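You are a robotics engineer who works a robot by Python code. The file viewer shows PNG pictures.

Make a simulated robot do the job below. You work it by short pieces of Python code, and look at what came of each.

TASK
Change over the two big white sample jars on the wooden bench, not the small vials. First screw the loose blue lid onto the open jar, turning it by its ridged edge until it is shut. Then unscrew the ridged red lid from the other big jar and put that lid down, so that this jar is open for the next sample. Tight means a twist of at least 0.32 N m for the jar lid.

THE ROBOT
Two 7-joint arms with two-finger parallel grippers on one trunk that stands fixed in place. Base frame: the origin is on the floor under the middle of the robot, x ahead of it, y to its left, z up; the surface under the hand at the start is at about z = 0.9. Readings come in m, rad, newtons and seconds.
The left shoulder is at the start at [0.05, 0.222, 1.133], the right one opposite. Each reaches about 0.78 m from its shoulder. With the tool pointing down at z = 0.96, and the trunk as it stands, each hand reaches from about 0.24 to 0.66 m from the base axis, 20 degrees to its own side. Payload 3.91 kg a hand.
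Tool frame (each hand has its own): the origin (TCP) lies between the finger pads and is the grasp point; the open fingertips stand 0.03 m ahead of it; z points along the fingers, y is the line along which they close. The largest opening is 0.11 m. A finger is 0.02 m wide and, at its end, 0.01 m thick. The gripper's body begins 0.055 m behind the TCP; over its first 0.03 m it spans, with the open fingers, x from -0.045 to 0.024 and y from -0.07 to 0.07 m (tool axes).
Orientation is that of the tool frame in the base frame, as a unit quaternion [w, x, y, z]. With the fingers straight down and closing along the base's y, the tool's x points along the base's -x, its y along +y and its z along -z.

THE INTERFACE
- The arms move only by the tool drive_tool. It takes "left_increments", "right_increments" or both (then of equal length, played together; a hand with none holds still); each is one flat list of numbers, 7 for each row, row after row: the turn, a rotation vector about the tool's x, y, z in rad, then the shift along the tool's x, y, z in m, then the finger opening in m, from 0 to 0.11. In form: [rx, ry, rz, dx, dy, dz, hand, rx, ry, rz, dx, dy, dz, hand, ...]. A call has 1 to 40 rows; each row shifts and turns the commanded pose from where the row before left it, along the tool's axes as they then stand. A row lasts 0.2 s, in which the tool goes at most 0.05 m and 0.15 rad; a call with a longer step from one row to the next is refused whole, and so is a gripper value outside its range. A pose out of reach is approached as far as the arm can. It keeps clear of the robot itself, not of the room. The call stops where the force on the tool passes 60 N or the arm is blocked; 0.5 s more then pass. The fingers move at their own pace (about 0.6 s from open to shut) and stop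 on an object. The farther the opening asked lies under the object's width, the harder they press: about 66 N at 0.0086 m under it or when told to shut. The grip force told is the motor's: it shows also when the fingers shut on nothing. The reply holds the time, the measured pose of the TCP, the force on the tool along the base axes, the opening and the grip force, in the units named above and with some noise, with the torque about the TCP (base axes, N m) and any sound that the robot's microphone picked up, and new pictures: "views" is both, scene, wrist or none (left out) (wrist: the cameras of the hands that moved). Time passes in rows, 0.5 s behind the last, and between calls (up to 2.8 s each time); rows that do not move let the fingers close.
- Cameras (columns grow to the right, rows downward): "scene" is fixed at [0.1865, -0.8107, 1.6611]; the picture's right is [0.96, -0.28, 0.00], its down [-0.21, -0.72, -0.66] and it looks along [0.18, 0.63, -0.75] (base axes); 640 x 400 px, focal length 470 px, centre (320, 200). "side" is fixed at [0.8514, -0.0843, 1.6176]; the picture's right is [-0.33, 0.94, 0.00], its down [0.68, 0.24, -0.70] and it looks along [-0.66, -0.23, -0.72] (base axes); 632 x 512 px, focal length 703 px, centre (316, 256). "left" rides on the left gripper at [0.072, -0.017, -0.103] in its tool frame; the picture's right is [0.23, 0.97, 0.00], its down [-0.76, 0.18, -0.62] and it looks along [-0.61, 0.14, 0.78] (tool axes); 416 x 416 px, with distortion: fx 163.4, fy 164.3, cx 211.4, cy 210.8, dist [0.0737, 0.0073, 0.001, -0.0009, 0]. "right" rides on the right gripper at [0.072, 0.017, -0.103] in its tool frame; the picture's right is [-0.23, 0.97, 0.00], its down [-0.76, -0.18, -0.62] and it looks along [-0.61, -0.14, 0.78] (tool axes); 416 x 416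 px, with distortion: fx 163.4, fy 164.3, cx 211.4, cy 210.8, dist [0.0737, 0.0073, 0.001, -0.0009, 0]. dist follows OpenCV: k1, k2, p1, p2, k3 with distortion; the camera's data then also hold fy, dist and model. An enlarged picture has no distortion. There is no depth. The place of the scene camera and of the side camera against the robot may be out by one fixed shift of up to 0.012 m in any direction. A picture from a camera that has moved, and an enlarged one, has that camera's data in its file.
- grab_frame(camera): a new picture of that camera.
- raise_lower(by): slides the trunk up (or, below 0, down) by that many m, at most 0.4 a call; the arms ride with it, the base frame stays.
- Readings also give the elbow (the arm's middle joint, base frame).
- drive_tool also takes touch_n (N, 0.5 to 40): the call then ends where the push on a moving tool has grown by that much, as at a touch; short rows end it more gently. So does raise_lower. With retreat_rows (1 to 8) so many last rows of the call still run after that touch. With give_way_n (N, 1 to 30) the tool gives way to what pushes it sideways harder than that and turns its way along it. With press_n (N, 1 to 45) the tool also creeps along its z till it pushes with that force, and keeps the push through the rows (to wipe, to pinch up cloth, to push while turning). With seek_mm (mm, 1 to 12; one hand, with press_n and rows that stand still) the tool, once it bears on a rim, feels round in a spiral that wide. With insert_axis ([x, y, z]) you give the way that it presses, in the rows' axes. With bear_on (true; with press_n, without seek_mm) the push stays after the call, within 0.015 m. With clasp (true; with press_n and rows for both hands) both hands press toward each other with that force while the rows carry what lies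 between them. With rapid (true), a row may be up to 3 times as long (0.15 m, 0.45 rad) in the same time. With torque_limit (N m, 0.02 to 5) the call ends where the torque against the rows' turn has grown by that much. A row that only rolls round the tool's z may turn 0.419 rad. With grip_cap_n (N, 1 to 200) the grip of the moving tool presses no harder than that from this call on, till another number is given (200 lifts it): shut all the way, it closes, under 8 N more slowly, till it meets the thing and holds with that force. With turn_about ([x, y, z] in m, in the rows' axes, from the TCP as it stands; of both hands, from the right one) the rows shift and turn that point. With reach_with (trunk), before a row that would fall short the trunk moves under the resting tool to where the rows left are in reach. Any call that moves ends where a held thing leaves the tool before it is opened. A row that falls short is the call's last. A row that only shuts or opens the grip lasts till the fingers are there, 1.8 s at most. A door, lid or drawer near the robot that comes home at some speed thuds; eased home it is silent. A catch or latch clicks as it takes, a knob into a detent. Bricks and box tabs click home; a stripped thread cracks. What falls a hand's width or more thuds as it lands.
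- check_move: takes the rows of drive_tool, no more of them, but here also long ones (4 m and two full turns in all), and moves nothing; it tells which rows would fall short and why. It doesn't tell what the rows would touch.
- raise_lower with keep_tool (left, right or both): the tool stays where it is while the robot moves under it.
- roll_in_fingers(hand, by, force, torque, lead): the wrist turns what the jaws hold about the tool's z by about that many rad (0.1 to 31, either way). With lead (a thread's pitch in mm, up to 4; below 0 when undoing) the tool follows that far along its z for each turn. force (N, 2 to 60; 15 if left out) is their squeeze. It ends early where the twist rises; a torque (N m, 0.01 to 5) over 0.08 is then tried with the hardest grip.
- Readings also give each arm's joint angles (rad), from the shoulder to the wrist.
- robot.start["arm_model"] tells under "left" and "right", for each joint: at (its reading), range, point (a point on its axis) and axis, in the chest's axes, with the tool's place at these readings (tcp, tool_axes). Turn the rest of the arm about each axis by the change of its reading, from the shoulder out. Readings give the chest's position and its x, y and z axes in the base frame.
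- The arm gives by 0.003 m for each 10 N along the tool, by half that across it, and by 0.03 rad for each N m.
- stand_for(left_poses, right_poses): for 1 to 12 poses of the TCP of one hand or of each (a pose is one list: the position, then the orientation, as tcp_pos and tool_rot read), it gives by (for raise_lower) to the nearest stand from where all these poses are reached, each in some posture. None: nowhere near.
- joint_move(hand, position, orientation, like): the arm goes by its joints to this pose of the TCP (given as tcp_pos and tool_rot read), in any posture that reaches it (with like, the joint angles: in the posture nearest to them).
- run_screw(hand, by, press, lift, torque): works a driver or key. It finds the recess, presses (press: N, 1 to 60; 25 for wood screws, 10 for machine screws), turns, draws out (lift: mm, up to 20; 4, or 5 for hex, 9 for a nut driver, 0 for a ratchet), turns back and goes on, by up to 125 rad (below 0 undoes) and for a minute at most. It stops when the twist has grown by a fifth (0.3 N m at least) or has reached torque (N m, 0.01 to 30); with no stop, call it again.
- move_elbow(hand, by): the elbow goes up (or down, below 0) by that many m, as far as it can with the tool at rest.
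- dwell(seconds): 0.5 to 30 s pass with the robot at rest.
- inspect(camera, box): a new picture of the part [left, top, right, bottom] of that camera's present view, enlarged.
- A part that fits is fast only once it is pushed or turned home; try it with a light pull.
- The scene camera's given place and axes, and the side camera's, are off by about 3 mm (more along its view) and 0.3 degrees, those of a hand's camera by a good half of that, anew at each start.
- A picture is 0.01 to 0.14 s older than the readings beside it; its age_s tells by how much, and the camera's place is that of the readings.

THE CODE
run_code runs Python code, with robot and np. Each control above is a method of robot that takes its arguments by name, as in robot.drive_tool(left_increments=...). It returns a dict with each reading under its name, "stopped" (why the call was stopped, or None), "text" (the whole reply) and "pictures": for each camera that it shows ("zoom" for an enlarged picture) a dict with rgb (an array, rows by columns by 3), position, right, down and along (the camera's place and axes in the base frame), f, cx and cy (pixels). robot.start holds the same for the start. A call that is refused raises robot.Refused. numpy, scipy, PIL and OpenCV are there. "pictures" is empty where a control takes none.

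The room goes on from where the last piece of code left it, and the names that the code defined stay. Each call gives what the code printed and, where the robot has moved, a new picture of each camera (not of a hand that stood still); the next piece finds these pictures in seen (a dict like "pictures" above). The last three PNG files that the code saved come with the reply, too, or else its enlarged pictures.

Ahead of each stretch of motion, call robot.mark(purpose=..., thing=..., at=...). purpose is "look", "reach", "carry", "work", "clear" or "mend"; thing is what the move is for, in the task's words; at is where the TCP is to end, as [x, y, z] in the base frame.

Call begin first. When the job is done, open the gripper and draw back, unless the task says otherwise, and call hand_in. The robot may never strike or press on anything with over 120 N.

Request:
begin()

```text
The code runs in /workdir/runs/start0.
clock: 0.0
left_tcp_pos: [0.3401, -0.0299, 1.2055]
left_tool_rot: [0.001, 0.0, 1.0, 0.001]
left_contact_force: [-0.9, -0.3, -0.3]
left_ft_torque: [0.01, 0.03, 0.01]
left_width: 0.1102
left_grip_force: 0.0
left_joint angles: [2.091, 0.106, -1.29, 1.445, -1.065, 1.93, -1.634]
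left_elbow: [0.3035, 0.234, 1.287]
right_tcp_pos: [0.2204, -0.3378, 1.1768]
right_tool_rot: [0.0, -0.001, 1.0, 0.0]
right_contact_force: [0.0, 0.3, 0.0]
right_ft_torque: [-0.01, 0.0, -0.03]
right_width: 0.1101
right_grip_force: 0.1
right_joint angles: [0.452, 1.904, 0.337, 2.162, -0.805, 1.995, -2.398]
right_elbow: [0.0196, -0.5011, 1.236]
trunk travel left (down, up): [-0.375, 0.107]
chest position: [-0.0002, 0.0002, 1.1328]
chest axes: [[1.0, 0.0, 0.0], [0.0, 1.0, 0.0], [0.0, 0.0, 1.0]]
at 0 s; pictures: scene, right, left, side
```

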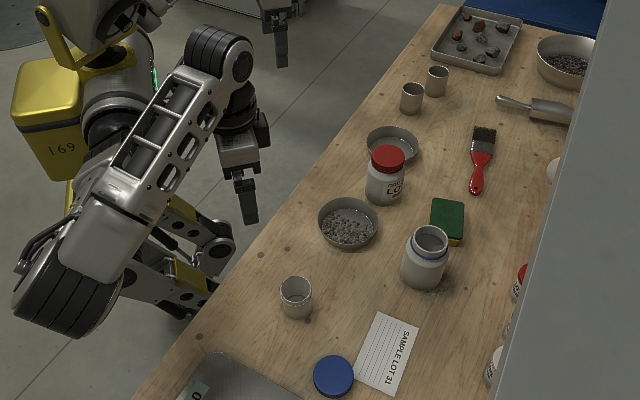

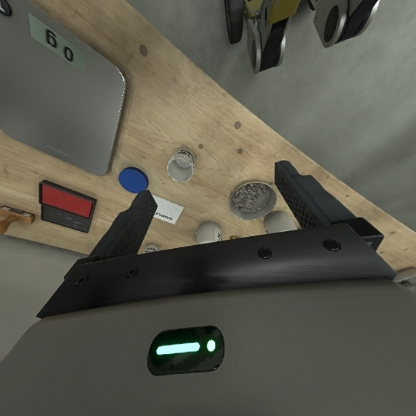

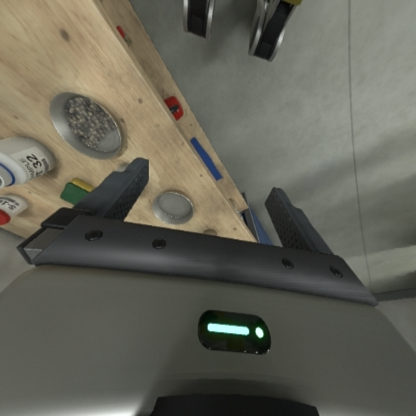

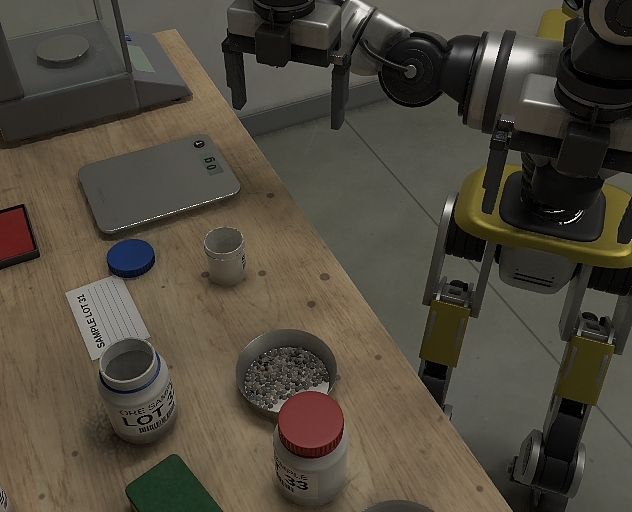

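```python
import json
print(robot.start.keys())
print(robot.start["arm_model"])
for k,v in robot.start["pictures"].items():
    print(k,{a:b for a,b in v.items() if a!='rgb'})
from PIL import Image
def save(p,name): Image.fromarray(p['rgb']).save(name)
Z={}
for nm,cam,box in [('s_open','side',[80,320,200,460]),('s_red','side',[250,380,370,512]),('s_lid','side',[85,220,185,300])]:
    r=robot.inspect(camera=cam,box=box)
    Z[nm]=r['pictures']['zoom']
    print({a:b for a,b in Z[nm].items() if a!='rgb'},Z[nm]['rgb'].shape)
```

```text
dict_keys(['stopped', 'text', 'clock', 'left_tcp_pos', 'left_tool_rot', 'left_contact_force', 'left_ft_torque', 'left_width', 'left_grip_force', 'left_joint angles', 'left_elbow', 'right_tcp_pos', 'right_tool_rot', 'right_contact_force', 'right_ft_torque', 'right_width', 'right_grip_force', 'right_joint angles', 'right_elbow', 'trunk travel left (down, up)', 'chest position', 'chest axes', 'pictures', 'arm_model'])
{'left': {'at': [2.0916, 0.10647, -1.28927, 1.44461, -1.06395, 1.92964, -1.63415], 'range': [[-1.15192, 2.96706], [-0.40143, 2.56563], [-2.56563, 2.56563], [0.03491, 2.51327], [-2.86234, 2.86234], [-2.00713, 2.00713], [-3.00197, 3.00197]], 'point': [[0.05, 0.1578, 0.0], [0.05, 0.2222, 0.0], [0.127, 0.2317, 0.0442], [0.3057, 0.2347, 0.1531], [0.3284, 0.1532, 0.1946], [0.34, -0.0298, 0.2634], [0.34, -0.0298, 0.2084]], 'axis': [[0.0, -1.0, 0.0], [-0.4975, 0.0, 0.8674], [-0.8625, -0.1062, -0.4947], [0.5036, -0.2763, -0.8186], [-0.0592, 0.9342, -0.3517], [0.998, 0.0631, -0.0004], [0.0003, 0.0005, 1.0]], 'slides': [False, False, False, False, False, False, False], 'tcp': [0.3399, -0.0299, 0.0734], 'tool_axes': [[-1.0, 0.0002, 0.0003], [0.0002, 1.0, -0.0005], [-0.0003, -0.0005, -1.0]]}, 'right': {'at': [0.45291, 1.90468, 0.33737, 2.16264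, -0.80512, 1.99491, -2.39808], 'range': [[-1.15192, 2.96706], [-0.40143, 2.56563], [-2.56563, 2.56563], [0.03491, 2.51327], [-2.86234, 2.86234], [-2.00713, 2.00713], [-3.00197, 3.00197]], 'point': [[0.05, -0.1578, 0.0], [0.05, -0.2222, 0.0], [0.0372, -0.3066, 0.0263], [0.0216, -0.5012, 0.1016], [0.0889, -0.4588, 0.1521], [0.2203, -0.338, 0.2328], [0.2203, -0.338, 0.1778]], 'axis': [[0.0, -1.0, 0.0], [-0.8992, 0.0, -0.4375], [-0.1434, -0.9448, 0.2946], [-0.6877, 0.3092, 0.6569], [0.6707, 0.6171, 0.4116], [-0.677, 0.7359, -0.0001], [0.0002, 0.0, -1.0]], 'slides': [False, False, False, False, False, False, False], 'tcp': [0.2203, -0.338, 0.0428], 'tool_axes': [[-1.0, -0.0002, -0.0002], [-0.0002, 1.0, 0.0], [0.0002, 0.0, -1.0]]}}
scene {'position': array([ 0.1865, -0.8107,  1.6611]), 'right': array([ 0.9604, -0.2787,  0.    ]), 'down': array([-0.2099, -0.7233, -0.6578]), 'along': array([ 0.1833,  0.6318, -0.7532]), 'f': 470.5, 'cx': 320.0, 'cy': 200.0, 'age_s': 0.04}
right {'position': array([ 0.1477, -0.3213,  1.2786]), 'right': array([ 2.264e-01,  9.741e-01, -4.000e-04]), 'down': array([ 0.7621, -0.1769,  0.6228]), 'along': array([ 0.6066, -0.1414, -0.7824]), 'f': 163.4, 'cx': 211.4, 'cy': 210.8, 'fy': 164.3, 'dist': array([ 0.0737,  0.0073,  0.001 , -0.0009,  0.    ]), 'model': 'radial', 'age_s': 0.046}
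left {'position': array([ 0.2682, -0.0468,  1.3092]), 'right': array([-2.266e-01,  9.740e-01,  1.000e-04]), 'down': array([0.7632, 0.1776, 0.6212]), 'along': array([ 0.6051,  0.1408, -0.7836]), 'f': 163.4, 'cx': 211.4, 'cy': 210.8, 'fy': 164.3, 'dist': array([ 0.0737,  0.0073,  0.001 , -0.0009,  0.    ]), 'model': 'radial', 'age_s': 0.034}
side {'position': array([ 0.8514, -0.0843,  1.6176]), 'right': array([-0.3297,  0.9441,  0.    ]), 'down': array([ 0.6774,  0.2366, -0.6966]), 'along': array([-0.6576, -0.2297, -0.7175]), 'f': 703.4, 'cx': 316.0, 'cy': 256.0, 'age_s': 0.029}
{'position': array([ 0.8514, -0.0843,  1.6176]), 'right': array([-0.3297,  0.9441,  0.    ]), 'down': array([ 0.6774,  0.2366, -0.6966]), 'along': array([-0.6576, -0.2297, -0.7175]), 'f': 2572.3, 'cx': 959.7, 'cy': -234.1, 'age_s': 0.029} (512, 632, 3)
{'position': array([ 0.8514, -0.0843,  1.6176]), 'right': array([-0.3297,  0.9441,  0.    ]), 'down': array([ 0.6774,  0.2366, -0.6966]), 'along': array([-0.6576, -0.2297, -0.7175]), 'f': 2728.2, 'cx': 339.3, 'cy': -481.0, 'age_s': 0.029} (512, 632, 3)
{'position': array([ 0.8514, -0.0843,  1.6176]), 'right': array([-0.3297,  0.9441,  0.    ]), 'down': array([ 0.6774,  0.2366, -0.6966]), 'along': array([-0.6576, -0.2297, -0.7175]), 'f': 4445.2, 'cx': 1459.9, 'cy': 230.7, 'age_s': 0.029} (512, 632, 3)
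at 0 s; pictures: 002_zoom.png, 003_zoom.png, 004_zoom.png
```

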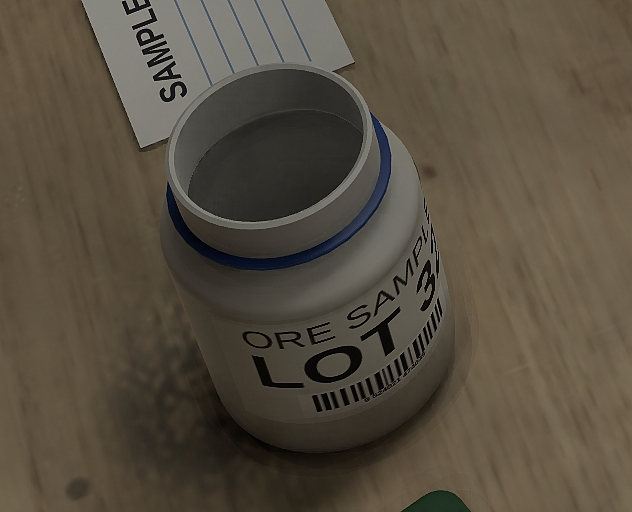

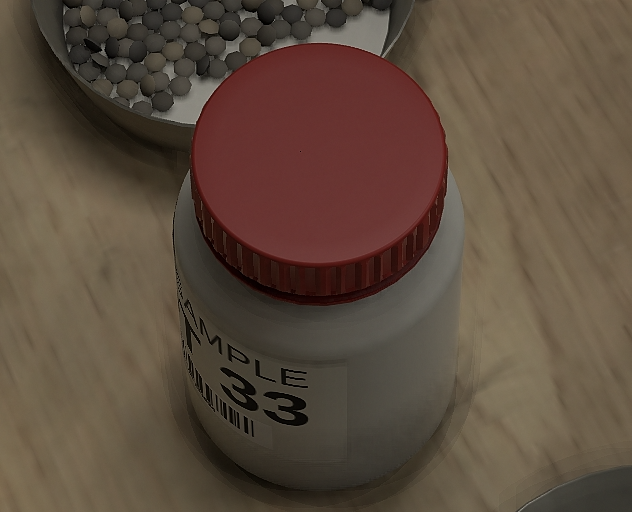

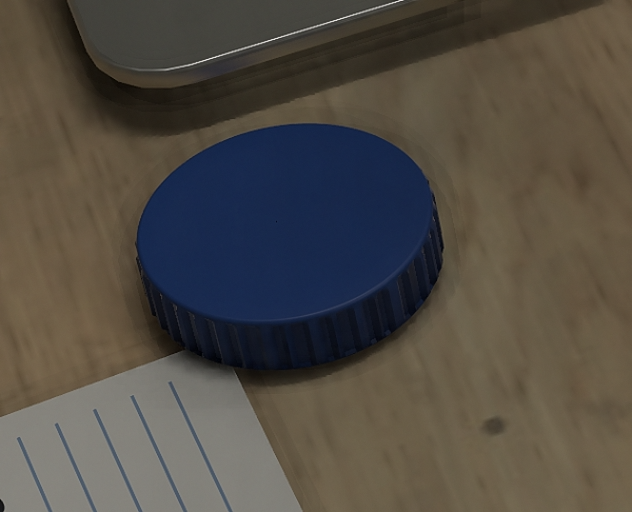

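```python
for nm,cam,box in [('c_open','scene',[375,215,475,300]),('c_red','scene',[340,135,435,215]),('c_lid','scene',[295,345,375,400])]:
    r=robot.inspect(camera=cam,box=box)
    Z[nm]=r['pictures']['zoom']
    print({a:b for a,b in Z[nm].items() if a!='rgb'},Z[nm]['rgb'].shape)
```

```text
{'position': array([ 0.1865, -0.8107,  1.6611]), 'right': array([ 0.9604, -0.2787,  0.    ]), 'down': array([-0.2099, -0.7233, -0.6578]), 'along': array([ 0.1833,  0.6318, -0.7532]), 'f': 2214.0, 'cx': -174.1, 'cy': -70.6, 'age_s': 0.04} (400, 640, 3)
{'position': array([ 0.1865, -0.8107,  1.6611]), 'right': array([ 0.9604, -0.2787,  0.    ]), 'down': array([-0.2099, -0.7233, -0.6578]), 'along': array([ 0.1833,  0.6318, -0.7532]), 'f': 2352.3, 'cx': -17.5, 'cy': 325.0, 'age_s': 0.04} (400, 640, 3)
{'position': array([ 0.1865, -0.8107,  1.6611]), 'right': array([ 0.9604, -0.2787,  0.    ]), 'down': array([-0.2099, -0.7233, -0.6578]), 'along': array([ 0.1833,  0.6318, -0.7532]), 'f': 3421.6, 'cx': 210.9, 'cy': -1054.5, 'age_s': 0.04} (400, 640, 3)
at 0 s; pictures: 005_zoom.png, 006_zoom.png, 007_zoom.png
```

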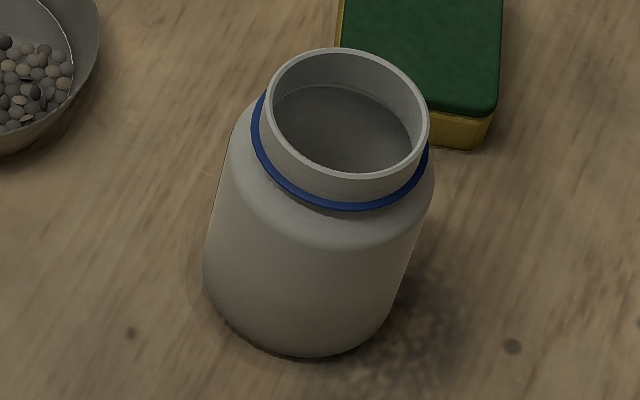

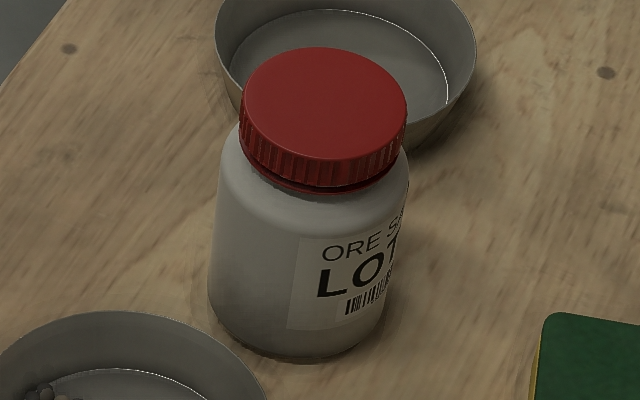

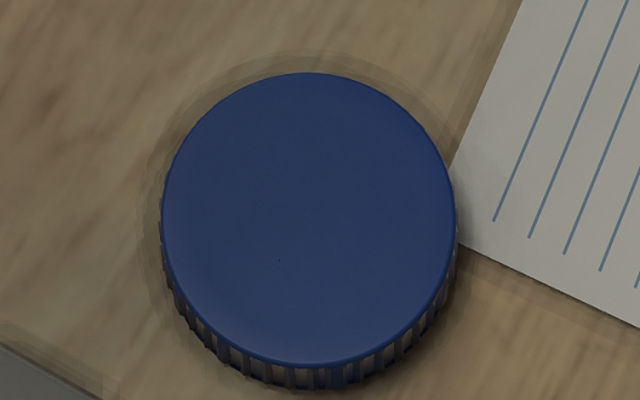

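```python
import cv2
from scipy.optimize import least_squares
from scipy.spatial.transform import Rotation as Rot
def ray(p,u,v):
    if 'dist' in p and p.get('dist') is not None:
        K=np.array([[p['f'],0,p['cx']],[0,p['fy'],p['cy']],[0,0,1]])
        x,y=cv2.undistortPoints(np.array([[[u,v]]],float),K,np.array(p['dist']))[0,0]
    else: x,y=(u-p['cx'])/p['f'],(v-p['cy'])/p['f']
    d=x*np.array(p['right'])+y*np.array(p['down'])+np.array(p['along'])
    return d/np.linalg.norm(d)
def proj(p,X):
    X=np.atleast_2d(X)-np.array(p['position'])
    c=np.stack([X@p['right'],X@p['down'],X@p['along']],1)
    if 'dist' in p and p.get('dist') is not None:
        K=np.array([[p['f'],0,p['cx']],[0,p['fy'],p['cy']],[0,0,1]])
        return cv2.projectPoints(c,np.zeros(3),np.zeros(3),K,np.array(p['dist']))[0][:,0]
    return np.stack([p['cx']+p['f']*c[:,0]/c[:,2],p['cy']+p['f']*c[:,1]/c[:,2]],1)
def onz(p,u,v,z):
    d=ray(p,u,v);o=np.array(p['position']);return o+d*(z-o[2])/d[2]
def tri(*obs):
    A=np.zeros((3,3));b=np.zeros(3)
    for p,u,v in obs:
        d=ray(p,u,v);M=np.eye(3)-np.outer(d,d);A+=M;b+=M@p['position']
    X=np.linalg.solve(A,b)
    return X,[np.linalg.norm(np.cross(X-p['position'],ray(p,u,v))) for p,u,v in obs]
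def fitc(obs,x0,fixz=None):
    def res(x):
        r=[]
        z=x[2] if fixz is None else fixz
        for p,pts in obs:
            for u,v in pts:
                P=onz(p,u,v,z); r.append(np.hypot(P[0]-x[0],P[1]-x[1])-x[3])
        return np.array(r)
    s=least_squares(res,x0); 
    if fixz is not None: s.x[2]=fixz
    return s.x,np.abs(s.fun).max()
pts={
's_open':[(167,160),(280,63),(373,125),(255,230),(200,95),(340,79),(350,187),(185,205)],
'c_open':[(266,100),(335,47),(429,125),(355,179),(290,60),(400,68),(410,164),(295,153)],
's_red':[(192,155),(320,43),(447,150),(320,266),(230,73),(410,75),(410,231),(228,232)],
'c_red':[(241,100),(318,47),(407,107),(328,160),(270,59),(380,65),(385,145),(265,141)],
's_lid':[(137,242),(305,123),(433,203),(260,323),(200,153),(390,144),(380,284),(170,301)],
'c_lid':[(162,215),(308,72),(456,220),(308,368),(205,115),(411,114),(413,324),(203,322)]}
for n in ['open','red','lid']:
    x,e=fitc([(Z['s_'+n],pts['s_'+n]),(Z['c_'+n],pts['c_'+n])],[0.45,-0.3,0.95,0.03])
    print(n,x.round(4),round(e,4))
    for c in 'sc':
        print('   ',c,fitc([(Z[c+'_'+n],pts[c+'_'+n])],x,fixz=x[2]))
print('card corner',tri((Z['s_open'],139,150),(robot.start['pictures']['scene'],419,327)),tri((Z['s_open'],355,64),(robot.start['pictures']['scene'],379,312)))
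print('knot',tri((Z['s_open'],78,489),(Z['c_open'],512,346)),tri((Z['s_open'],430,172),(Z['c_open'],131,333)))
```

```text
open [ 0.5039 -0.4093  1.0168  0.0293] 0.0055
    s (array([ 0.50737467, -0.41256725,  1.01679163,  0.02889404]), np.float64(0.0006795902914229421))
    c (array([ 0.49996326, -0.40620404,  1.01679163,  0.02923046]), np.float64(0.0006566143417931075))
red [ 0.5084 -0.2036  1.021   0.0323] 0.0066
    s (array([ 0.51300555, -0.20782898,  1.02104949,  0.03165426]), np.float64(0.0003084467044614028))
    c (array([ 0.50377106, -0.19958193,  1.02104949,  0.03236527]), np.float64(0.0006483400527022912))
lid [ 0.2893 -0.5494  0.9181  0.0318] 0.0054
    s (array([ 0.29274982, -0.55313113,  0.91811642,  0.03119448]), np.float64(0.0010940761574316643))
    c (array([ 0.28547953, -0.5460149 ,  0.91811642,  0.03211205]), np.float64(0.00032023369408040736))
card corner (array([ 0.45699179, -0.50870368,  0.90761637]), [np.float64(0.005891719980074341), np.float64(0.00589171998007446)]) (array([ 0.40028914, -0.46060905,  0.90487075]), [np.float64(0.004042287712176136), np.float64(0.004042287712176082)])
knot (array([ 0.57124778, -0.46079895,  0.90456366]), [np.float64(0.005075376210735941), np.float64(0.005075376210736014)]) (array([ 0.43077595, -0.41448239,  0.90410145]), [np.float64(0.0054106228849522655), np.float64(0.005410622884952193)])
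at 0 s; pictures: none, as the robot has not moved
```

```python
for nm,cam,box in [('r_lid','right',[100,140,205,230]),('r_open','right',[175,175,300,260]),('l_open','left',[0,85,135,225])]:
    r=robot.inspect(camera=cam,box=box)
    Z[nm]=r['pictures']['zoom']
    print({a:b for a,b in Z[nm].items() if a!='rgb'},Z[nm]['rgb'].shape)
```

```text
{'position': array([ 0.1477, -0.3213,  1.2786]), 'right': array([ 2.264e-01,  9.741e-01, -4.000e-04]), 'down': array([ 0.7621, -0.1769,  0.6228]), 'along': array([ 0.6066, -0.1414, -0.7824]), 'f': 671.9, 'cx': 441.8, 'cy': 311.7, 'age_s': 0.046} (416, 416, 3)
{'position': array([ 0.1477, -0.3213,  1.2786]), 'right': array([ 2.264e-01,  9.741e-01, -4.000e-04]), 'down': array([ 0.7621, -0.1769,  0.6228]), 'along': array([ 0.6066, -0.1414, -0.7824]), 'f': 552.3, 'cx': 122.5, 'cy': 185.9, 'age_s': 0.046} (416, 416, 3)
{'position': array([ 0.2682, -0.0468,  1.3092]), 'right': array([-2.266e-01,  9.740e-01,  1.000e-04]), 'down': array([0.7632, 0.1776, 0.6212]), 'along': array([ 0.6051,  0.1408, -0.7836]), 'f': 513.5, 'cx': 598.5, 'cy': 372.4, 'age_s': 0.034} (416, 416, 3)
at 0 s; pictures: 008_zoom.png, 009_zoom.png, 010_zoom.png
```

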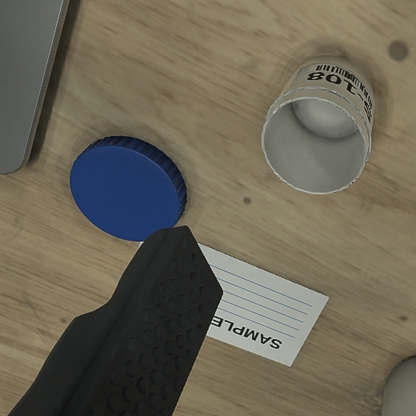

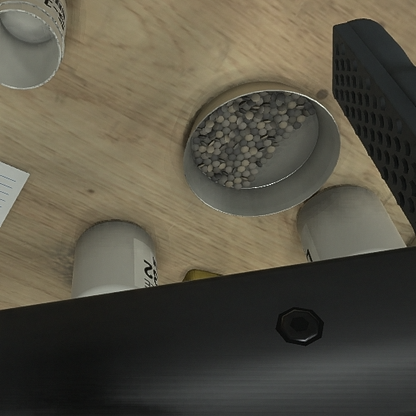

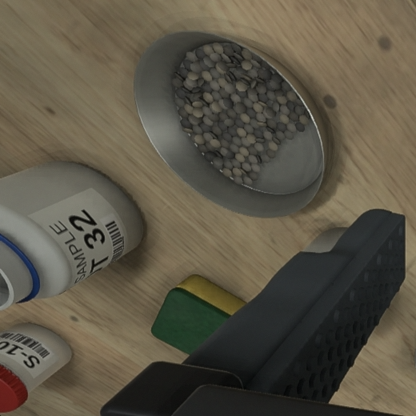

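```python
def tiles(cam,boxes):
    return [robot.inspect(camera=cam,box=b)['pictures']['zoom'] for b in boxes]
T={}
T['side']=tiles('side',[[x,y,x+158,y+128] for x in (0,158,316) for y in (128,256,384)])
T['scene']=tiles('scene',[[x,y,x+160,y+100] for x in (130,270,400) for y in (30,120,210,300)])
T['right']=tiles('right',[[x,y,x+110,y+110] for x in (20,120,220) for y in (50,150)])
T['left']=tiles('left',[[x,y,x+110,y+110] for x in (0,100) for y in (20,130)])
X0,X1,Y0,Y1=0.1,0.8,-0.8,0.2
def ortho(ps,z,res=0.001,box=None):
    x0,x1,y0,y1=box or (X0,X1,Y0,Y1)
    xs=np.arange(x1,x0,-res);ys=np.arange(y1,y0,-res)
    G=np.stack(np.meshgrid(xs,ys,indexing='ij'),-1)
    P=np.concatenate([G,np.full(G.shape[:2]+(1,),z)],-1).reshape(-1,3)
    out=np.zeros(G.shape[:2]+(3,),np.uint8)
    for p in ps:
        uv=proj(p,P).reshape(G.shape).astype(np.float32)
        h,w=p['rgb'].shape[:2]
        dep=((P-p['position'])@p['along']).reshape(G.shape[:2])
        m=(uv[...,0]>0)&(uv[...,0]<w-1)&(uv[...,1]>0)&(uv[...,1]<h-1)&(dep>0)
        im=cv2.remap(p['rgb'],uv[...,0]-0.5,uv[...,1]-0.5,cv2.INTER_LINEAR)
        out[m]=im[m]
    return out
O={k:ortho(v,0.902) for k,v in T.items()}
def br(a,g=1.5): return np.clip(a.astype(float)*g,0,255).astype(np.uint8)
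Image.fromarray(br(O['side'])).save('o_side.png');Image.fromarray(br(O['scene'])).save('o_scene.png')
Image.fromarray(np.vstack([O['right'],O['left']])).save('o_hand.png')
```

```text
at 0 s; pictures: o_side.png, o_scene.png, o_hand.png
```

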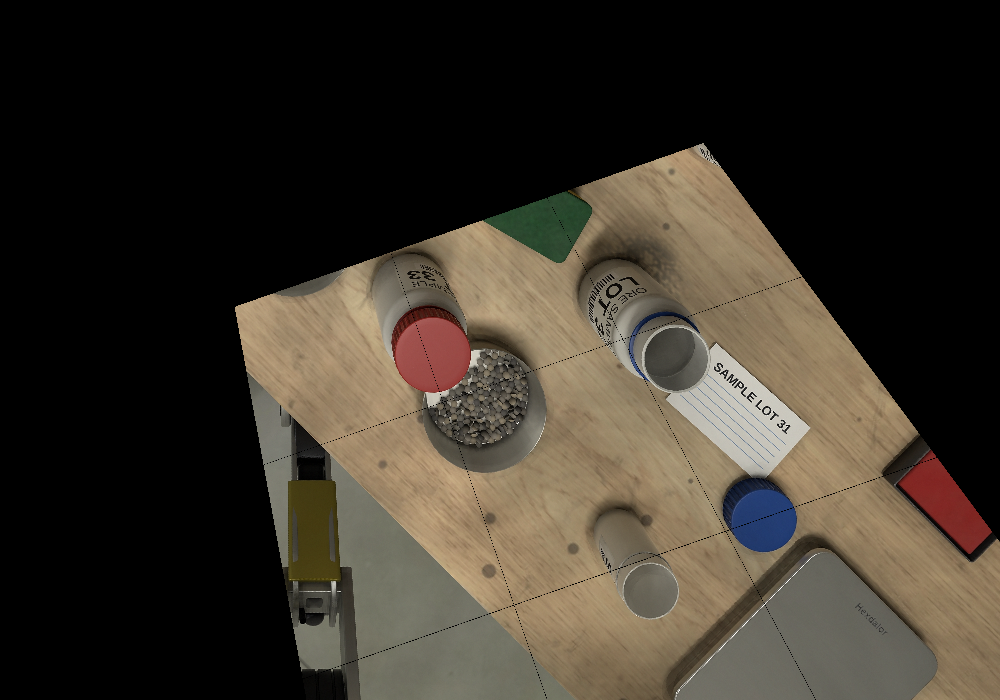

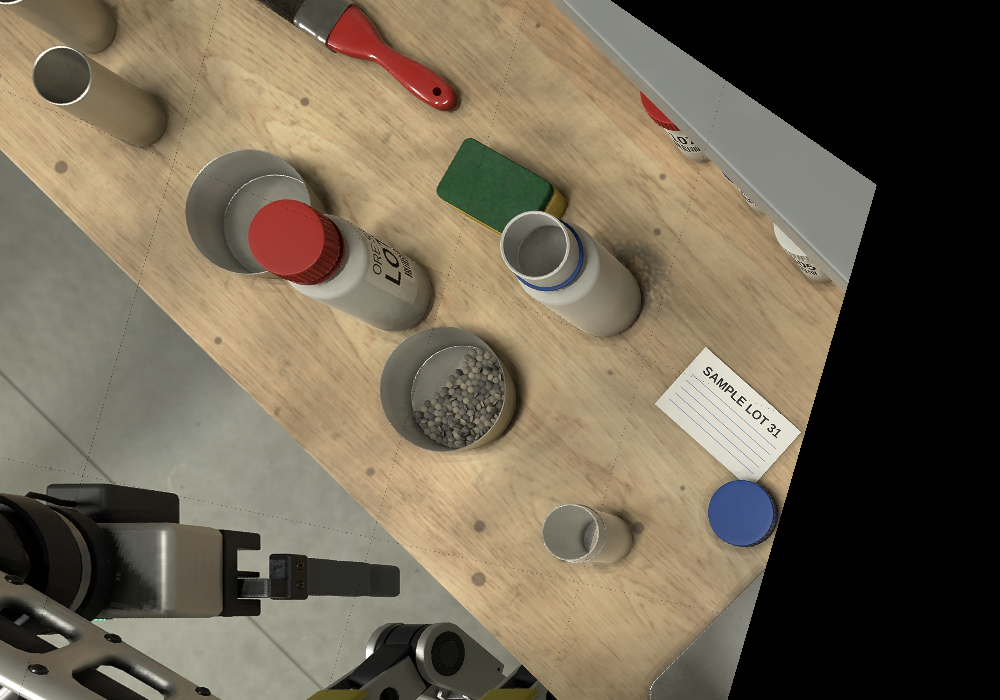

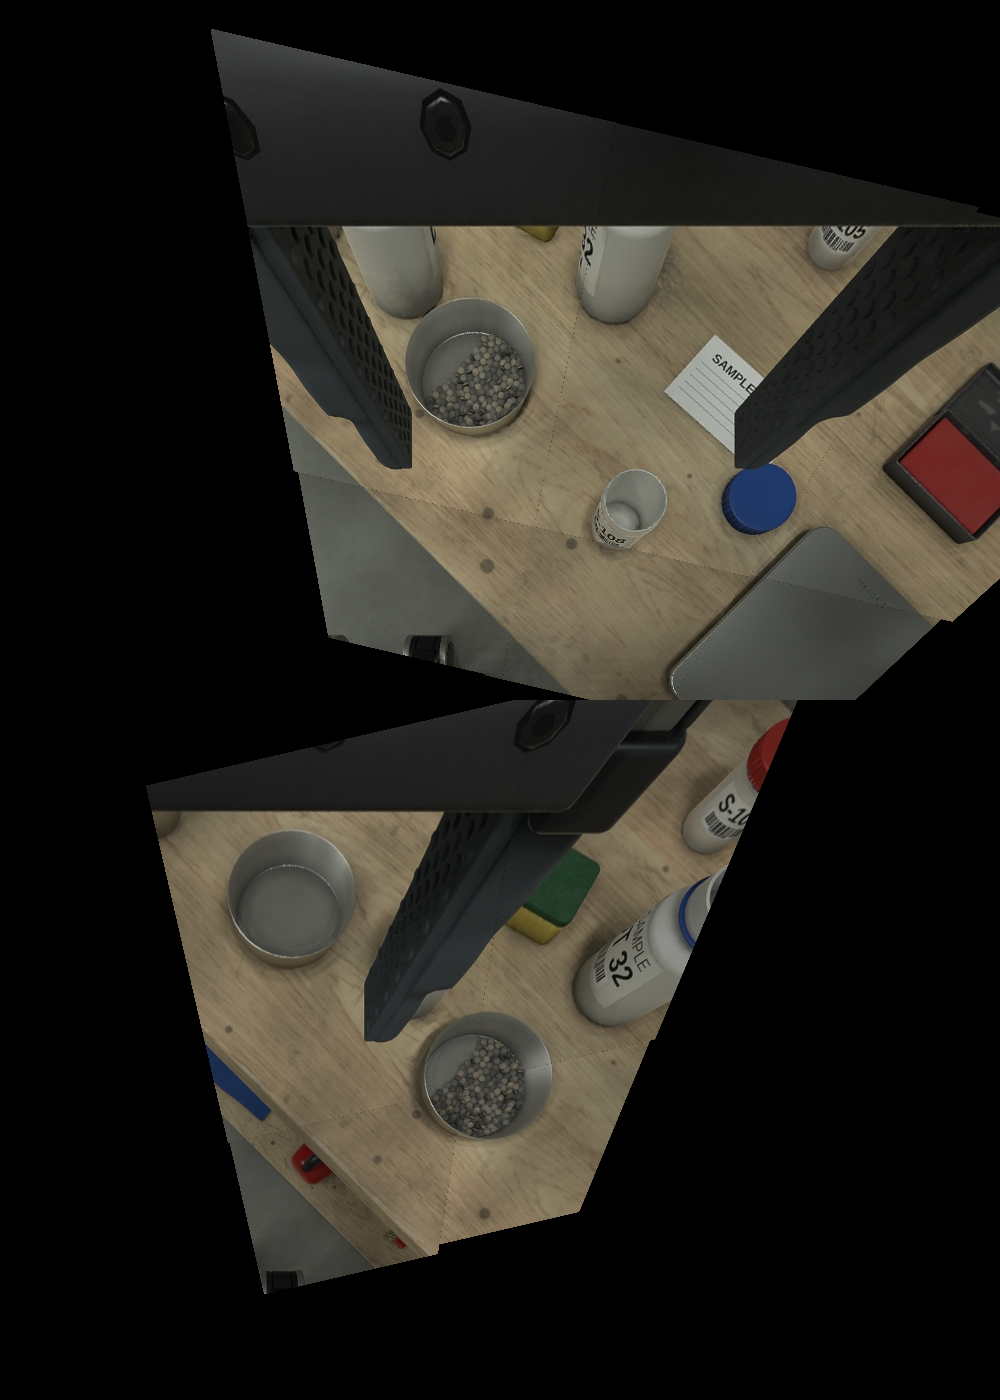

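```python
F={'A':dict(side=(490,519),scene=(480,527),right=(488,513),left=(484,513)),
'B':dict(side=(489,571),scene=(478,579),right=(487,566)),
'C':dict(side=(573,549),right=(571,544)),
'D':dict(side=(382,464),scene=(370,471),left=(377,459)),
'E':dict(side=(690,481),scene=(682,488),right=(689,476)),
'F':dict(side=(620,366),scene=(610,372),right=(618,361)),
'G':dict(side=(666,226),scene=(657,232)),
'H':dict(side=(671,172),scene=(662,176),left=(665,169)),
'I':dict(scene=(218,341),left=(228,329)),
'J':dict(right=(419,413),left=(416,414)),
'K':dict(side=(859,419),scene=None),
'c1':dict(side=(715,343),scene=(705,347),right=(714,335)),
'c2':dict(side=(667,398),scene=(655,403),right=(665,392))}
del F['K']
def refine(im,c,r):
    g=cv2.GaussianBlur(im.astype(np.float32).mean(2),(0,0),2.0)-cv2.GaussianBlur(im.astype(np.float32).mean(2),(0,0),6)
    w=g[r-3:r+4,c-3:c+4];i,j=np.unravel_index(w.argmin(),w.shape);R,C=r-3+i,c-3+j
    dx=0.5*(g[R,C-1]-g[R,C+1])/(g[R,C-1]-2*g[R,C]+g[R,C+1]);dy=0.5*(g[R-1,C]-g[R+1,C])/(g[R-1,C]-2*g[R,C]+g[R+1,C])
    return C+np.clip(dx,-1,1),R+np.clip(dy,-1,1)
cams=['side','scene','right','left'];P0={c:np.array(T[c][0]['position']) for c in cams}
obs=[]
for k,d in F.items():
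    for c,(u,v) in d.items():
        if not k.startswith('c'): u,v=refine(O[c],u,v)
        X=np.array([0.8-v*0.001,0.2-u*0.001,0.902]);dd=X-P0[c]
        obs.append((k,c,dd/np.linalg.norm(dd)))
keys=list(F)
def unpack(x):
    return {c:(x[6*i:6*i+3],x[6*i+3:6*i+6]) for i,c in enumerate(cams)},x[24],x[25:].reshape(-1,2)
def res(x):
    C,z,Q=unpack(x);r=[]
    for k,c,d in obs:
        t,w=C[c];dd=Rot.from_rotvec(w).apply(d);o=P0[c]+t
        X=o+dd*(z-o[2])/dd[2];r+=list((X[:2]-Q[keys.index(k)])/(0.0008 if k.startswith('c') else 0.0004))
    for c in cams:
        t,w=C[c];f=c in('side','scene')
        r+=list(t/(0.006 if f else 0.0012))+list(w/(0.004 if f else 0.0025))
    return np.array(r)
q0=np.array([[0.8-list(F[k].values())[0][1]*0.001,0.2-list(F[k].values())[0][0]*0.001] for k in keys])
s=least_squares(res,np.r_[np.zeros(24),0.902,q0.ravel()],x_scale=0.001)
C,zt,Q=unpack(s.x);print(zt,s.cost,np.sqrt(np.linalg.inv(s.jac.T@s.jac)[24,24]))
for c in cams:print(c,C[c][0].round(4),C[c][1].round(4))
def fix(p,c):
    t,w=C[c];R=Rot.from_rotvec(w);q=dict(p);q['position']=np.array(p['position'])+t
    for a in('right','down','along'):q[a]=R.apply(p[a])
    return q
for n in ['open','red','lid']:
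    ob=[(fix(Z['s_'+n],'side'),pts['s_'+n]),(fix(Z['c_'+n],'scene'),pts['c_'+n])]
    x,e=fitc(ob,[0.45,-0.3,0.95,0.03]);print(n,x.round(4),round(e,4))
```

```text
0.9005965271975219 17.889375101515043 0.0021987901954730786
side [0.004  0.0024 0.0019] [ 0.0009 -0.0025 -0.0002]
scene [ 0.009  -0.0006 -0.0044] [-0.0046 -0.0022 -0.0037]
right [ 0.0002  0.0003 -0.001 ] [ 0.002   0.0017 -0.0006]
left [-0.0007 -0.0004  0.0011] [-0.0018  0.0003  0.0005]
open [ 0.5106 -0.412   1.0133  0.0291] 0.0008
red [ 0.5154 -0.206   1.0164  0.0321] 0.0007
lid [ 0.2966 -0.5515  0.9159  0.0316] 0.001
at 0 s; pictures: none, as the robot has not moved
```

```python
def circ(c,z,r,n=120):
    a=np.linspace(0,2*np.pi,n);return np.stack([c[0]+r*np.cos(a),c[1]+r*np.sin(a),np.full(n,z)],1)
def draw(p,curves,g=1.6):
    im=br(p['rgb'],g).copy()
    for cu,col in curves:
        uv=proj(p,cu)-0.5
        for u,v in uv:
            if np.isfinite(u) and abs(u)<5000 and abs(v)<5000: cv2.circle(im,(int(round(u)),int(round(v))),0,col,-1)
    return im
J1=np.array([0.5106,-0.412]);J2=np.array([0.5154,-0.206]);L1=np.array([0.2966,-0.5515])
G_,Y_,C_=(0,255,0),(255,255,0),(0,255,255)
ims=[]
for c,cn in(('s','side'),('c','scene')):
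    a=draw(fix(Z[c+'_open'],cn),[(circ(J1,1.0133,.0291),G_),(circ(J1,0.997,.032),Y_),(circ(J1,0.98,.039),C_),(circ(J1,0.906,.039),C_)])
    b=draw(fix(Z[c+'_red'],cn),[(circ(J2,1.0164,.0321),G_),(circ(J2,1.001,.0325),Y_),(circ(J2,0.98,.039),C_),(circ(J2,0.906,.039),C_)])
    d=draw(fix(Z[c+'_lid'],cn),[(circ(L1,0.9159,.0316),G_),(circ(L1,0.9006,.0325),Y_)])
    Image.fromarray(np.hstack([a,b,d])).save(f'ov_{c}.png')
```

```text
at 0 s; pictures: ov_s.png, ov_c.png
```

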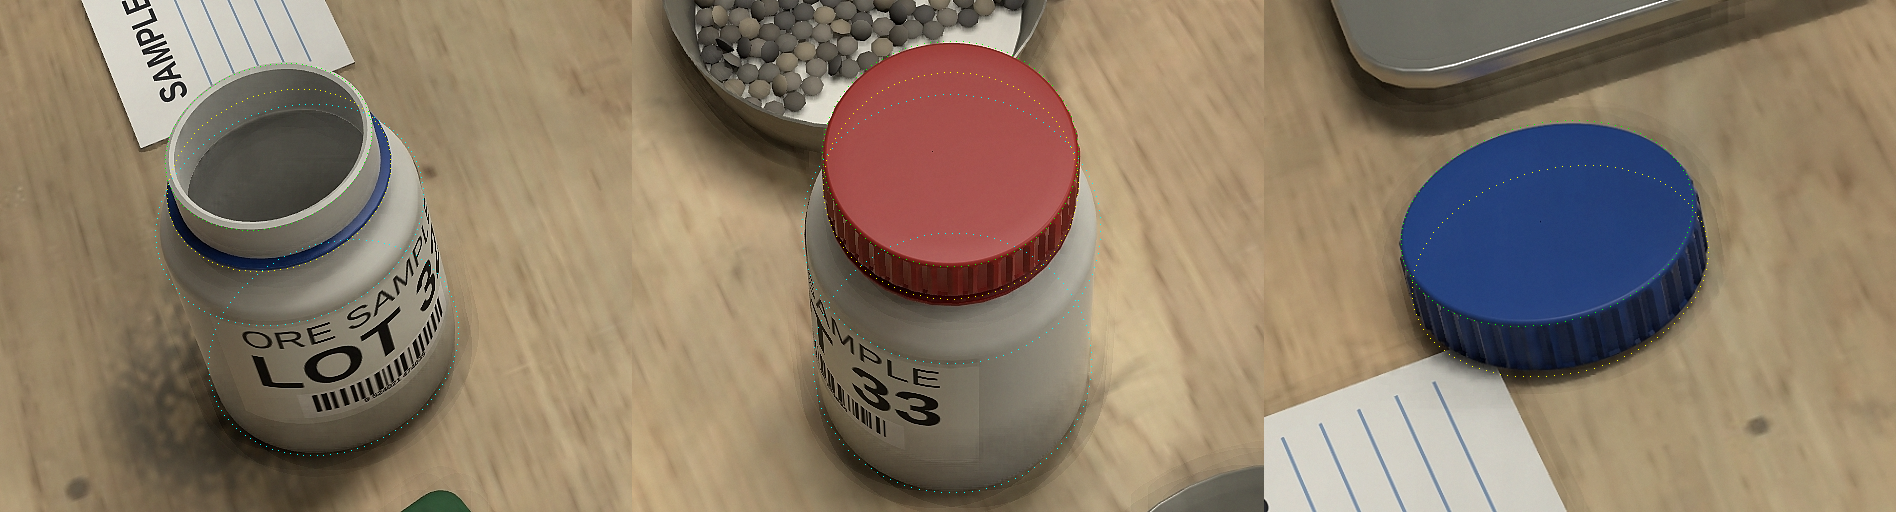

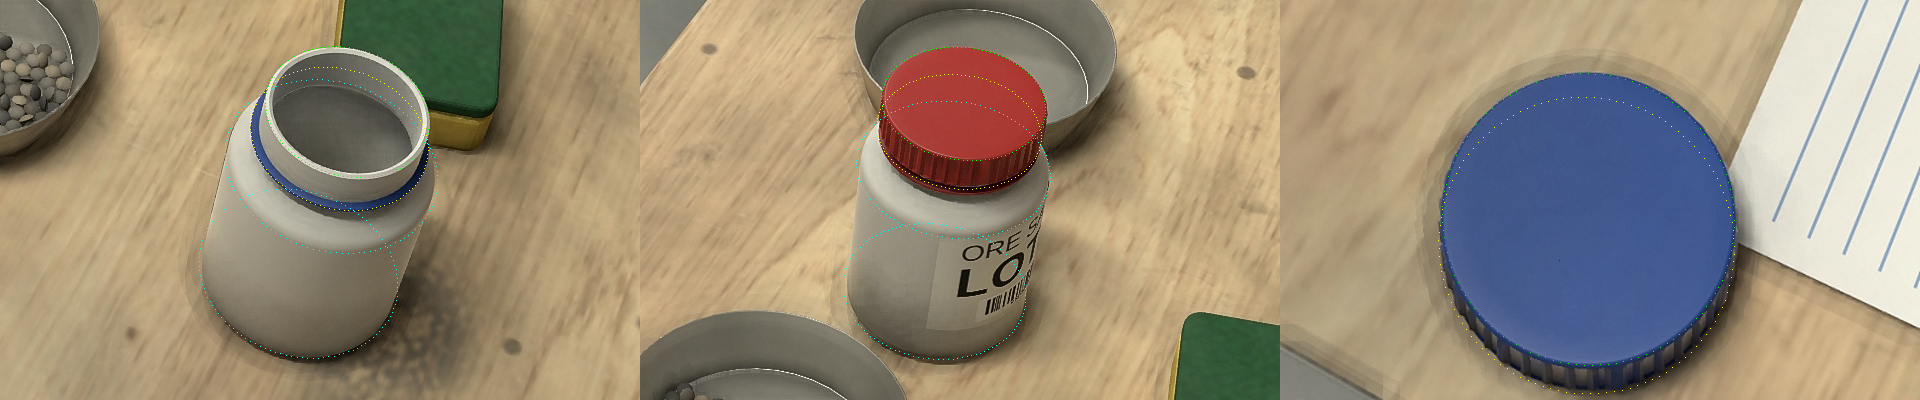

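```python
a=robot.inspect(camera='scene',box=[400,0,640,400])['pictures']['zoom']
b=robot.inspect(camera='right',box=[0,150,180,416])['pictures']['zoom']
c=robot.inspect(camera='left',box=[0,170,130,416])['pictures']['zoom']
Z['sh_c'],Z['sh_r'],Z['sh_l']=a,b,c
def Rz(zv,xhint):
    z=np.array(zv,float);z/=np.linalg.norm(z);x=np.array(xhint,float);x-=z*(x@z);x/=np.linalg.norm(x)
    return np.stack([x,np.cross(z,x),z],1)
def quat(R):
    q=Rot.from_matrix(R).as_quat();return [float(q[3]),float(q[0]),float(q[1]),float(q[2])]
def mat(q): return Rot.from_quat([q[1],q[2],q[3],q[0]]).as_matrix()
def sideR(az,pitch,up=1):
    az,pitch=np.radians(az),np.radians(pitch)
    return Rz([np.cos(az)*np.cos(pitch),np.sin(az)*np.cos(pitch),-np.sin(pitch)],[0,0,up])
for nm,J in(('J1',J1),('J2',J2)):
  for az in(-45,-60,-72):
    for pitch in (10,25):
        R=sideR(az,pitch);p=np.r_[J,0.95]-0.012*R[:,2]
        r=robot.stand_for(left_poses=[list(map(float,p))+quat(R)])
        print(nm,az,pitch,r['text'][:200].replace('\n',' | '))
```

```text
J1 -45 10 by: None
J1 -45 25 by: None
J1 -60 10 by: None
J1 -60 25 by: None
J1 -72 10 by: None
J1 -72 25 by: None
J2 -45 10 by: 0.0
J2 -45 25 by: 0.0
J2 -60 10 by: 0.0
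J2 -60 25 by: 0.0
J2 -72 10 by: -0.1
J2 -72 25 by: -0.1
at 0 s; pictures: scene, side, 042_zoom.png, 043_zoom.png, 044_zoom.png
```

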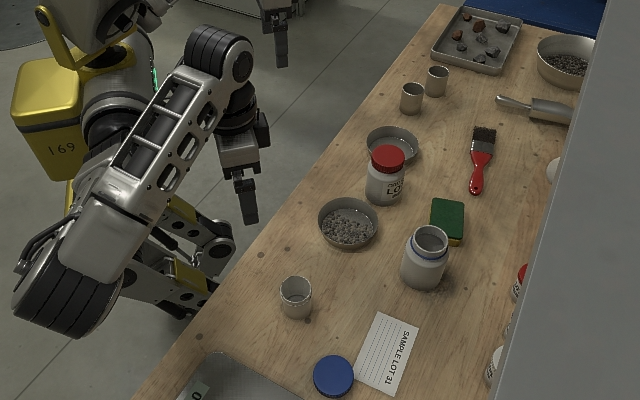

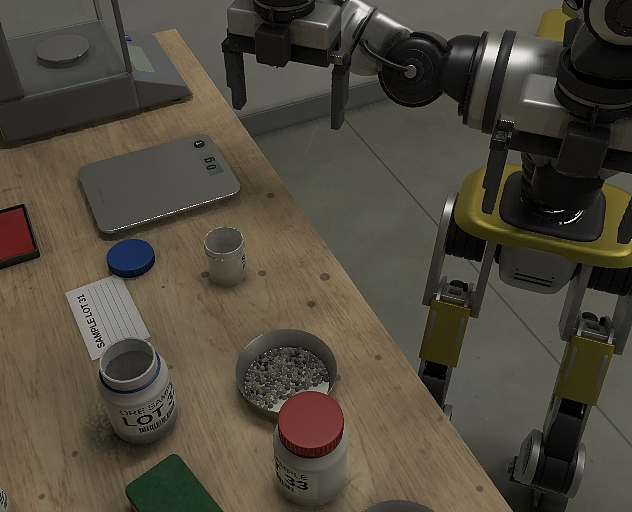

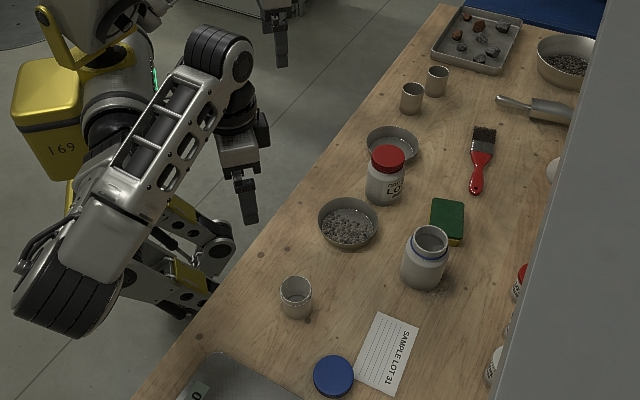

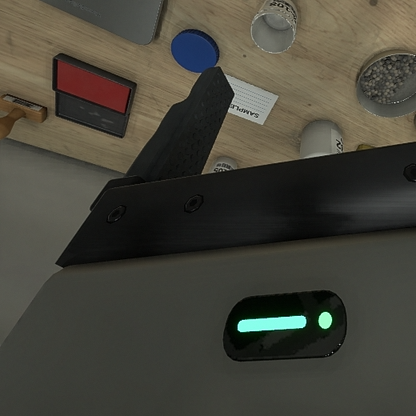

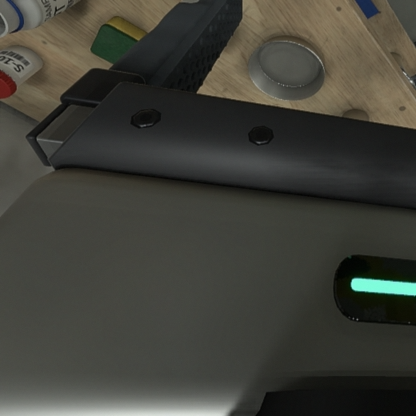

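```python
from scipy.interpolate import CubicSpline, PchipInterpolator
from scipy.spatial.transform import Slerp
S=dict(robot.start)
def upd(r,show=True):
    for k,v in r.items():
        if k not in('pictures','text'): S[k]=v
    if show: print(r['text'])
    return r
def pose(h): return np.array(S[h+'_tcp_pos'],float),mat(S[h+'_tool_rot'])
def downR(cw):  # fingers down, turned clockwise (seen from above) by cw from the start heading
    return np.diag([-1.,1,-1])@Rot.from_rotvec([0,0,cw]).as_matrix()
def cw_of(R):
    M=np.diag([-1.,1,-1])@R;return np.arctan2(M[1,0]-M[0,1],M[0,0]+M[1,1])
def rows_from(P,Rs,W):
    out=[]
    for i in range(1,len(P)):
        out+=list(Rot.from_matrix(Rs[i-1].T@Rs[i]).as_rotvec())+list(Rs[i-1].T@(P[i]-P[i-1]))+[W[i]]
    return [float(x) for x in out]
def bez(pts,s):
    pts=[np.array(p,float) for p in pts]
    while len(pts)>1: pts=[a*(1-s)+b*s for a,b in zip(pts[:-1],pts[1:])]
    return pts[0]
def ease(n,a=0.25):
    t=(np.arange(n)+0.5)/n;v=np.minimum(1,np.minimum(t,1-t)/a+0.12);s=np.r_[0,np.cumsum(v)];return s/s[-1]
def path(h,ctrl,R1,w,n=None,w0=None,start=None,rotspan=(0,1),vmax=0.046):
    p0,R0=start or pose(h);w0=S[h+'_width'] if w0 is None else w0
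    ss=np.linspace(0,1,200);B=np.array([bez([p0]+list(ctrl),s) for s in ss]);L=np.r_[0,np.cumsum(np.linalg.norm(np.diff(B,axis=0),axis=1))]+ss*1e-9
    rv=Rot.from_matrix(R0.T@R1).as_rotvec()
    for m in ([n] if n else range(2,41)):
        e=ease(m);P=np.array([[np.interp(x*L[-1],L,B[:,k]) for k in range(3)] for x in e])
        f=np.clip((e-rotspan[0])/(rotspan[1]-rotspan[0]),0,1)
        Rs=[R0@Rot.from_rotvec(rv*x).as_matrix() for x in f]
        W=[w]*(m+1)
        rows=rows_from(P,Rs,W);A=np.array(rows).reshape(-1,7)
        if np.linalg.norm(A[:,3:6],axis=1).max()<=vmax and np.linalg.norm(A[:,:3],axis=1).max()<=0.145:break
    return rows,P,Rs
AM=robot.start['arm_model']
def fk(h,q,chest=None):
    m=AM[h];Tm=np.eye(4);ptsj=[]
    for a,p,ax,qq in zip(m['at'],m['point'],m['axis'],q):
        ptsj.append(Tm[:3,:3]@p+Tm[:3,3])
        R=Rot.from_rotvec(np.array(ax)/np.linalg.norm(ax)*(qq-a)).as_matrix();M=np.eye(4);M[:3,:3]=R;M[:3,3]=np.array(p)-R@p;Tm=Tm@M
    c=np.array(S['chest position'] if chest is None else chest)
    return Tm[:3,:3]@m['tcp']+Tm[:3,3]+c,Tm[:3,:3]@np.array(m['tool_axes']).T,np.array(ptsj)+c
def track(h,P,Rs,q0=None,chest=None):
    q=np.array(S[h+'_joint angles'] if q0 is None else q0,float);rg=np.array(AM[h]['range']);Qs=[]
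    for p,R in zip(P,Rs):
        qp=q.copy()
        def f(x):
            a,b,_=fk(h,x,chest);return np.r_[(a-p)*100,Rot.from_matrix(R.T@b).as_rotvec()*30,(x-qp)*0.3]
        q=least_squares(f,np.clip(q,rg[:,0]+1e-4,rg[:,1]-1e-4),bounds=(rg[:,0],rg[:,1])).x;Qs.append(np.r_[q,np.linalg.norm(f(q)[:3])/100,np.linalg.norm(f(q)[3:6])/30])
    return np.array(Qs)
np.set_printoptions(precision=4,suppress=True,linewidth=160)
sc=fix(robot.start['pictures']['scene'],'scene');sd=fix(robot.start['pictures']['side'],'side')
def op(c,u,v):
    X=np.array([0.8-v*0.001,0.2-u*0.001,0.902]);p=robot.start['pictures'][c];return tuple(proj(p,X)[0])
def opts(c,l): return [op(c,u,v) for u,v in l]
rt=fix(robot.start['pictures']['right'],'right');lf=fix(robot.start['pictures']['left'],'left')
print('pebble bowl',fitc([(sc,opts('scene',[(380,390),(443,326),(505,388),(443,451)])),(sd,opts('side',[(424,410),(546,410),(485,472)])),(rt,opts('right',[(406,362),(470,298),(534,362),(470,426)]))],[.42,-.28,.94,.055]))
print('empty bowl',fitc([(sc,opts('scene',[(186,212),(249,150),(249,274)])),(lf,opts('left',[(229,193),(292,130),(355,193),(292,256)]))],[.59,-.09,.94,.055]))
print('vial',fitc([(sc,opts('scene',[(543,532),(571,504),(599,532),(571,560)])),(sd,opts('side',[(622,590),(650,562),(678,590),(650,618)]))],[.28,-.42,.96,.025]))
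for cw in (0,0.3):
    rows,P,Rs=path('right',[[0.27,-0.50,1.15],[*L1,1.08],[*L1,0.935]],downR(cw),0.085)
    Q_=track('right',P,Rs);print(cw,len(P),Q_[-1])
    print(robot.check_move(right_increments=rows)['text'])
    rows2,P2,Rs2=path('right',[[*L1,1.1],[*J1,1.12],[*J1,1.045]],downR(cw),0.0,start=(P[-1],Rs[-1]))
    Q2=track('right',P2,Rs2,Q_[-1,:7]);print(Q2[-1])
```

```text
pebble bowl (array([ 0.4138, -0.2737,  0.9312,  0.059 ]), np.float64(0.0008580398655395477))
empty bowl (array([ 0.5823, -0.0899,  0.9315,  0.0588]), np.float64(0.000635379543998324))
vial (array([ 0.2723, -0.4149,  0.9651,  0.0255]), np.float64(0.0003047444926676905))
0 12 [ 1.1668  1.778  -1.272   1.8317 -1.5719  1.4629 -3.002   0.0223  0.0892]
right hand would fall short: row 6, 7, 8, 9, 10 (row 6: joint 6, 7 at its end (1 is at the shoulder); short by 0.012 m and 0.0 rad; another posture of the arm reaches the last pose; with reach_with the robot looks for a place from which the rows are in reach)
[ 1.6721  0.9559 -1.372   1.1804 -1.6247  1.8532 -2.9187  0.      0.    ]
0.3 12 [ 0.6905  1.8426 -0.9246  1.7234 -1.3921  1.33   -2.909   0.      0.    ]
every row is in reach
[ 1.6292  0.9499 -1.298   1.1804 -1.6638  1.8795 -2.6208  0.      0.    ]
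at 0 s; pictures: scene, side
```

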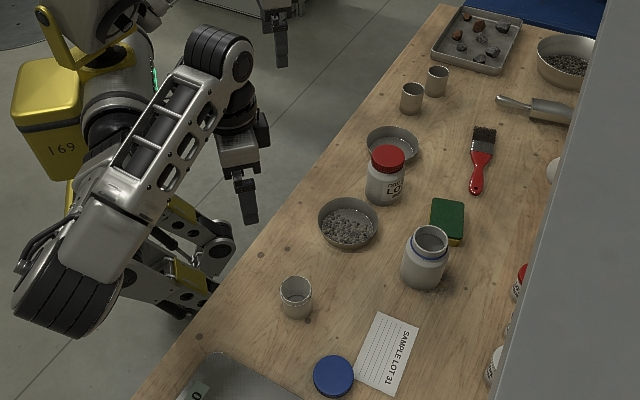

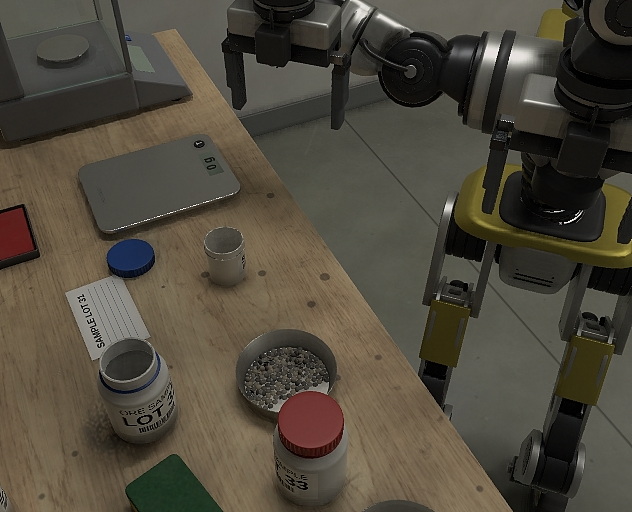

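```python
for cw in (0.12,0.18,0.24):
    rows,P,Rs=path('right',[[0.275,-0.50,1.11],[*L1,1.04],[*L1,0.935]],downR(cw),0.08,rotspan=(0,0.6))
    print(cw,len(P),robot.check_move(right_increments=rows)['text'])
print(P)
```

```text
0.12 11 right hand would fall short: row 8 (row 8: joint 7 at its end (1 is at the shoulder); short by 0.033 m and 0.0 rad; another posture of the arm reaches the last pose; with reach_with the robot looks for a place from which the rows are in reach)
0.18 11 every row is in reach
0.24 11 every row is in reach
[[ 0.2204 -0.3378  1.1768]
 [ 0.2246 -0.3502  1.1716]
 [ 0.234  -0.3779  1.1592]
 [ 0.2469 -0.4155  1.14  ]
 [ 0.2595 -0.4514  1.1178]
 [ 0.2714 -0.4848  1.0915]
 [ 0.282  -0.5136  1.06  ]
 [ 0.2902 -0.5353  1.0226]
 [ 0.2951 -0.5477  0.9806]
 [ 0.2965 -0.5512  0.9491]
 [ 0.2966 -0.5515  0.935 ]]
at 0 s; pictures: scene, side
```

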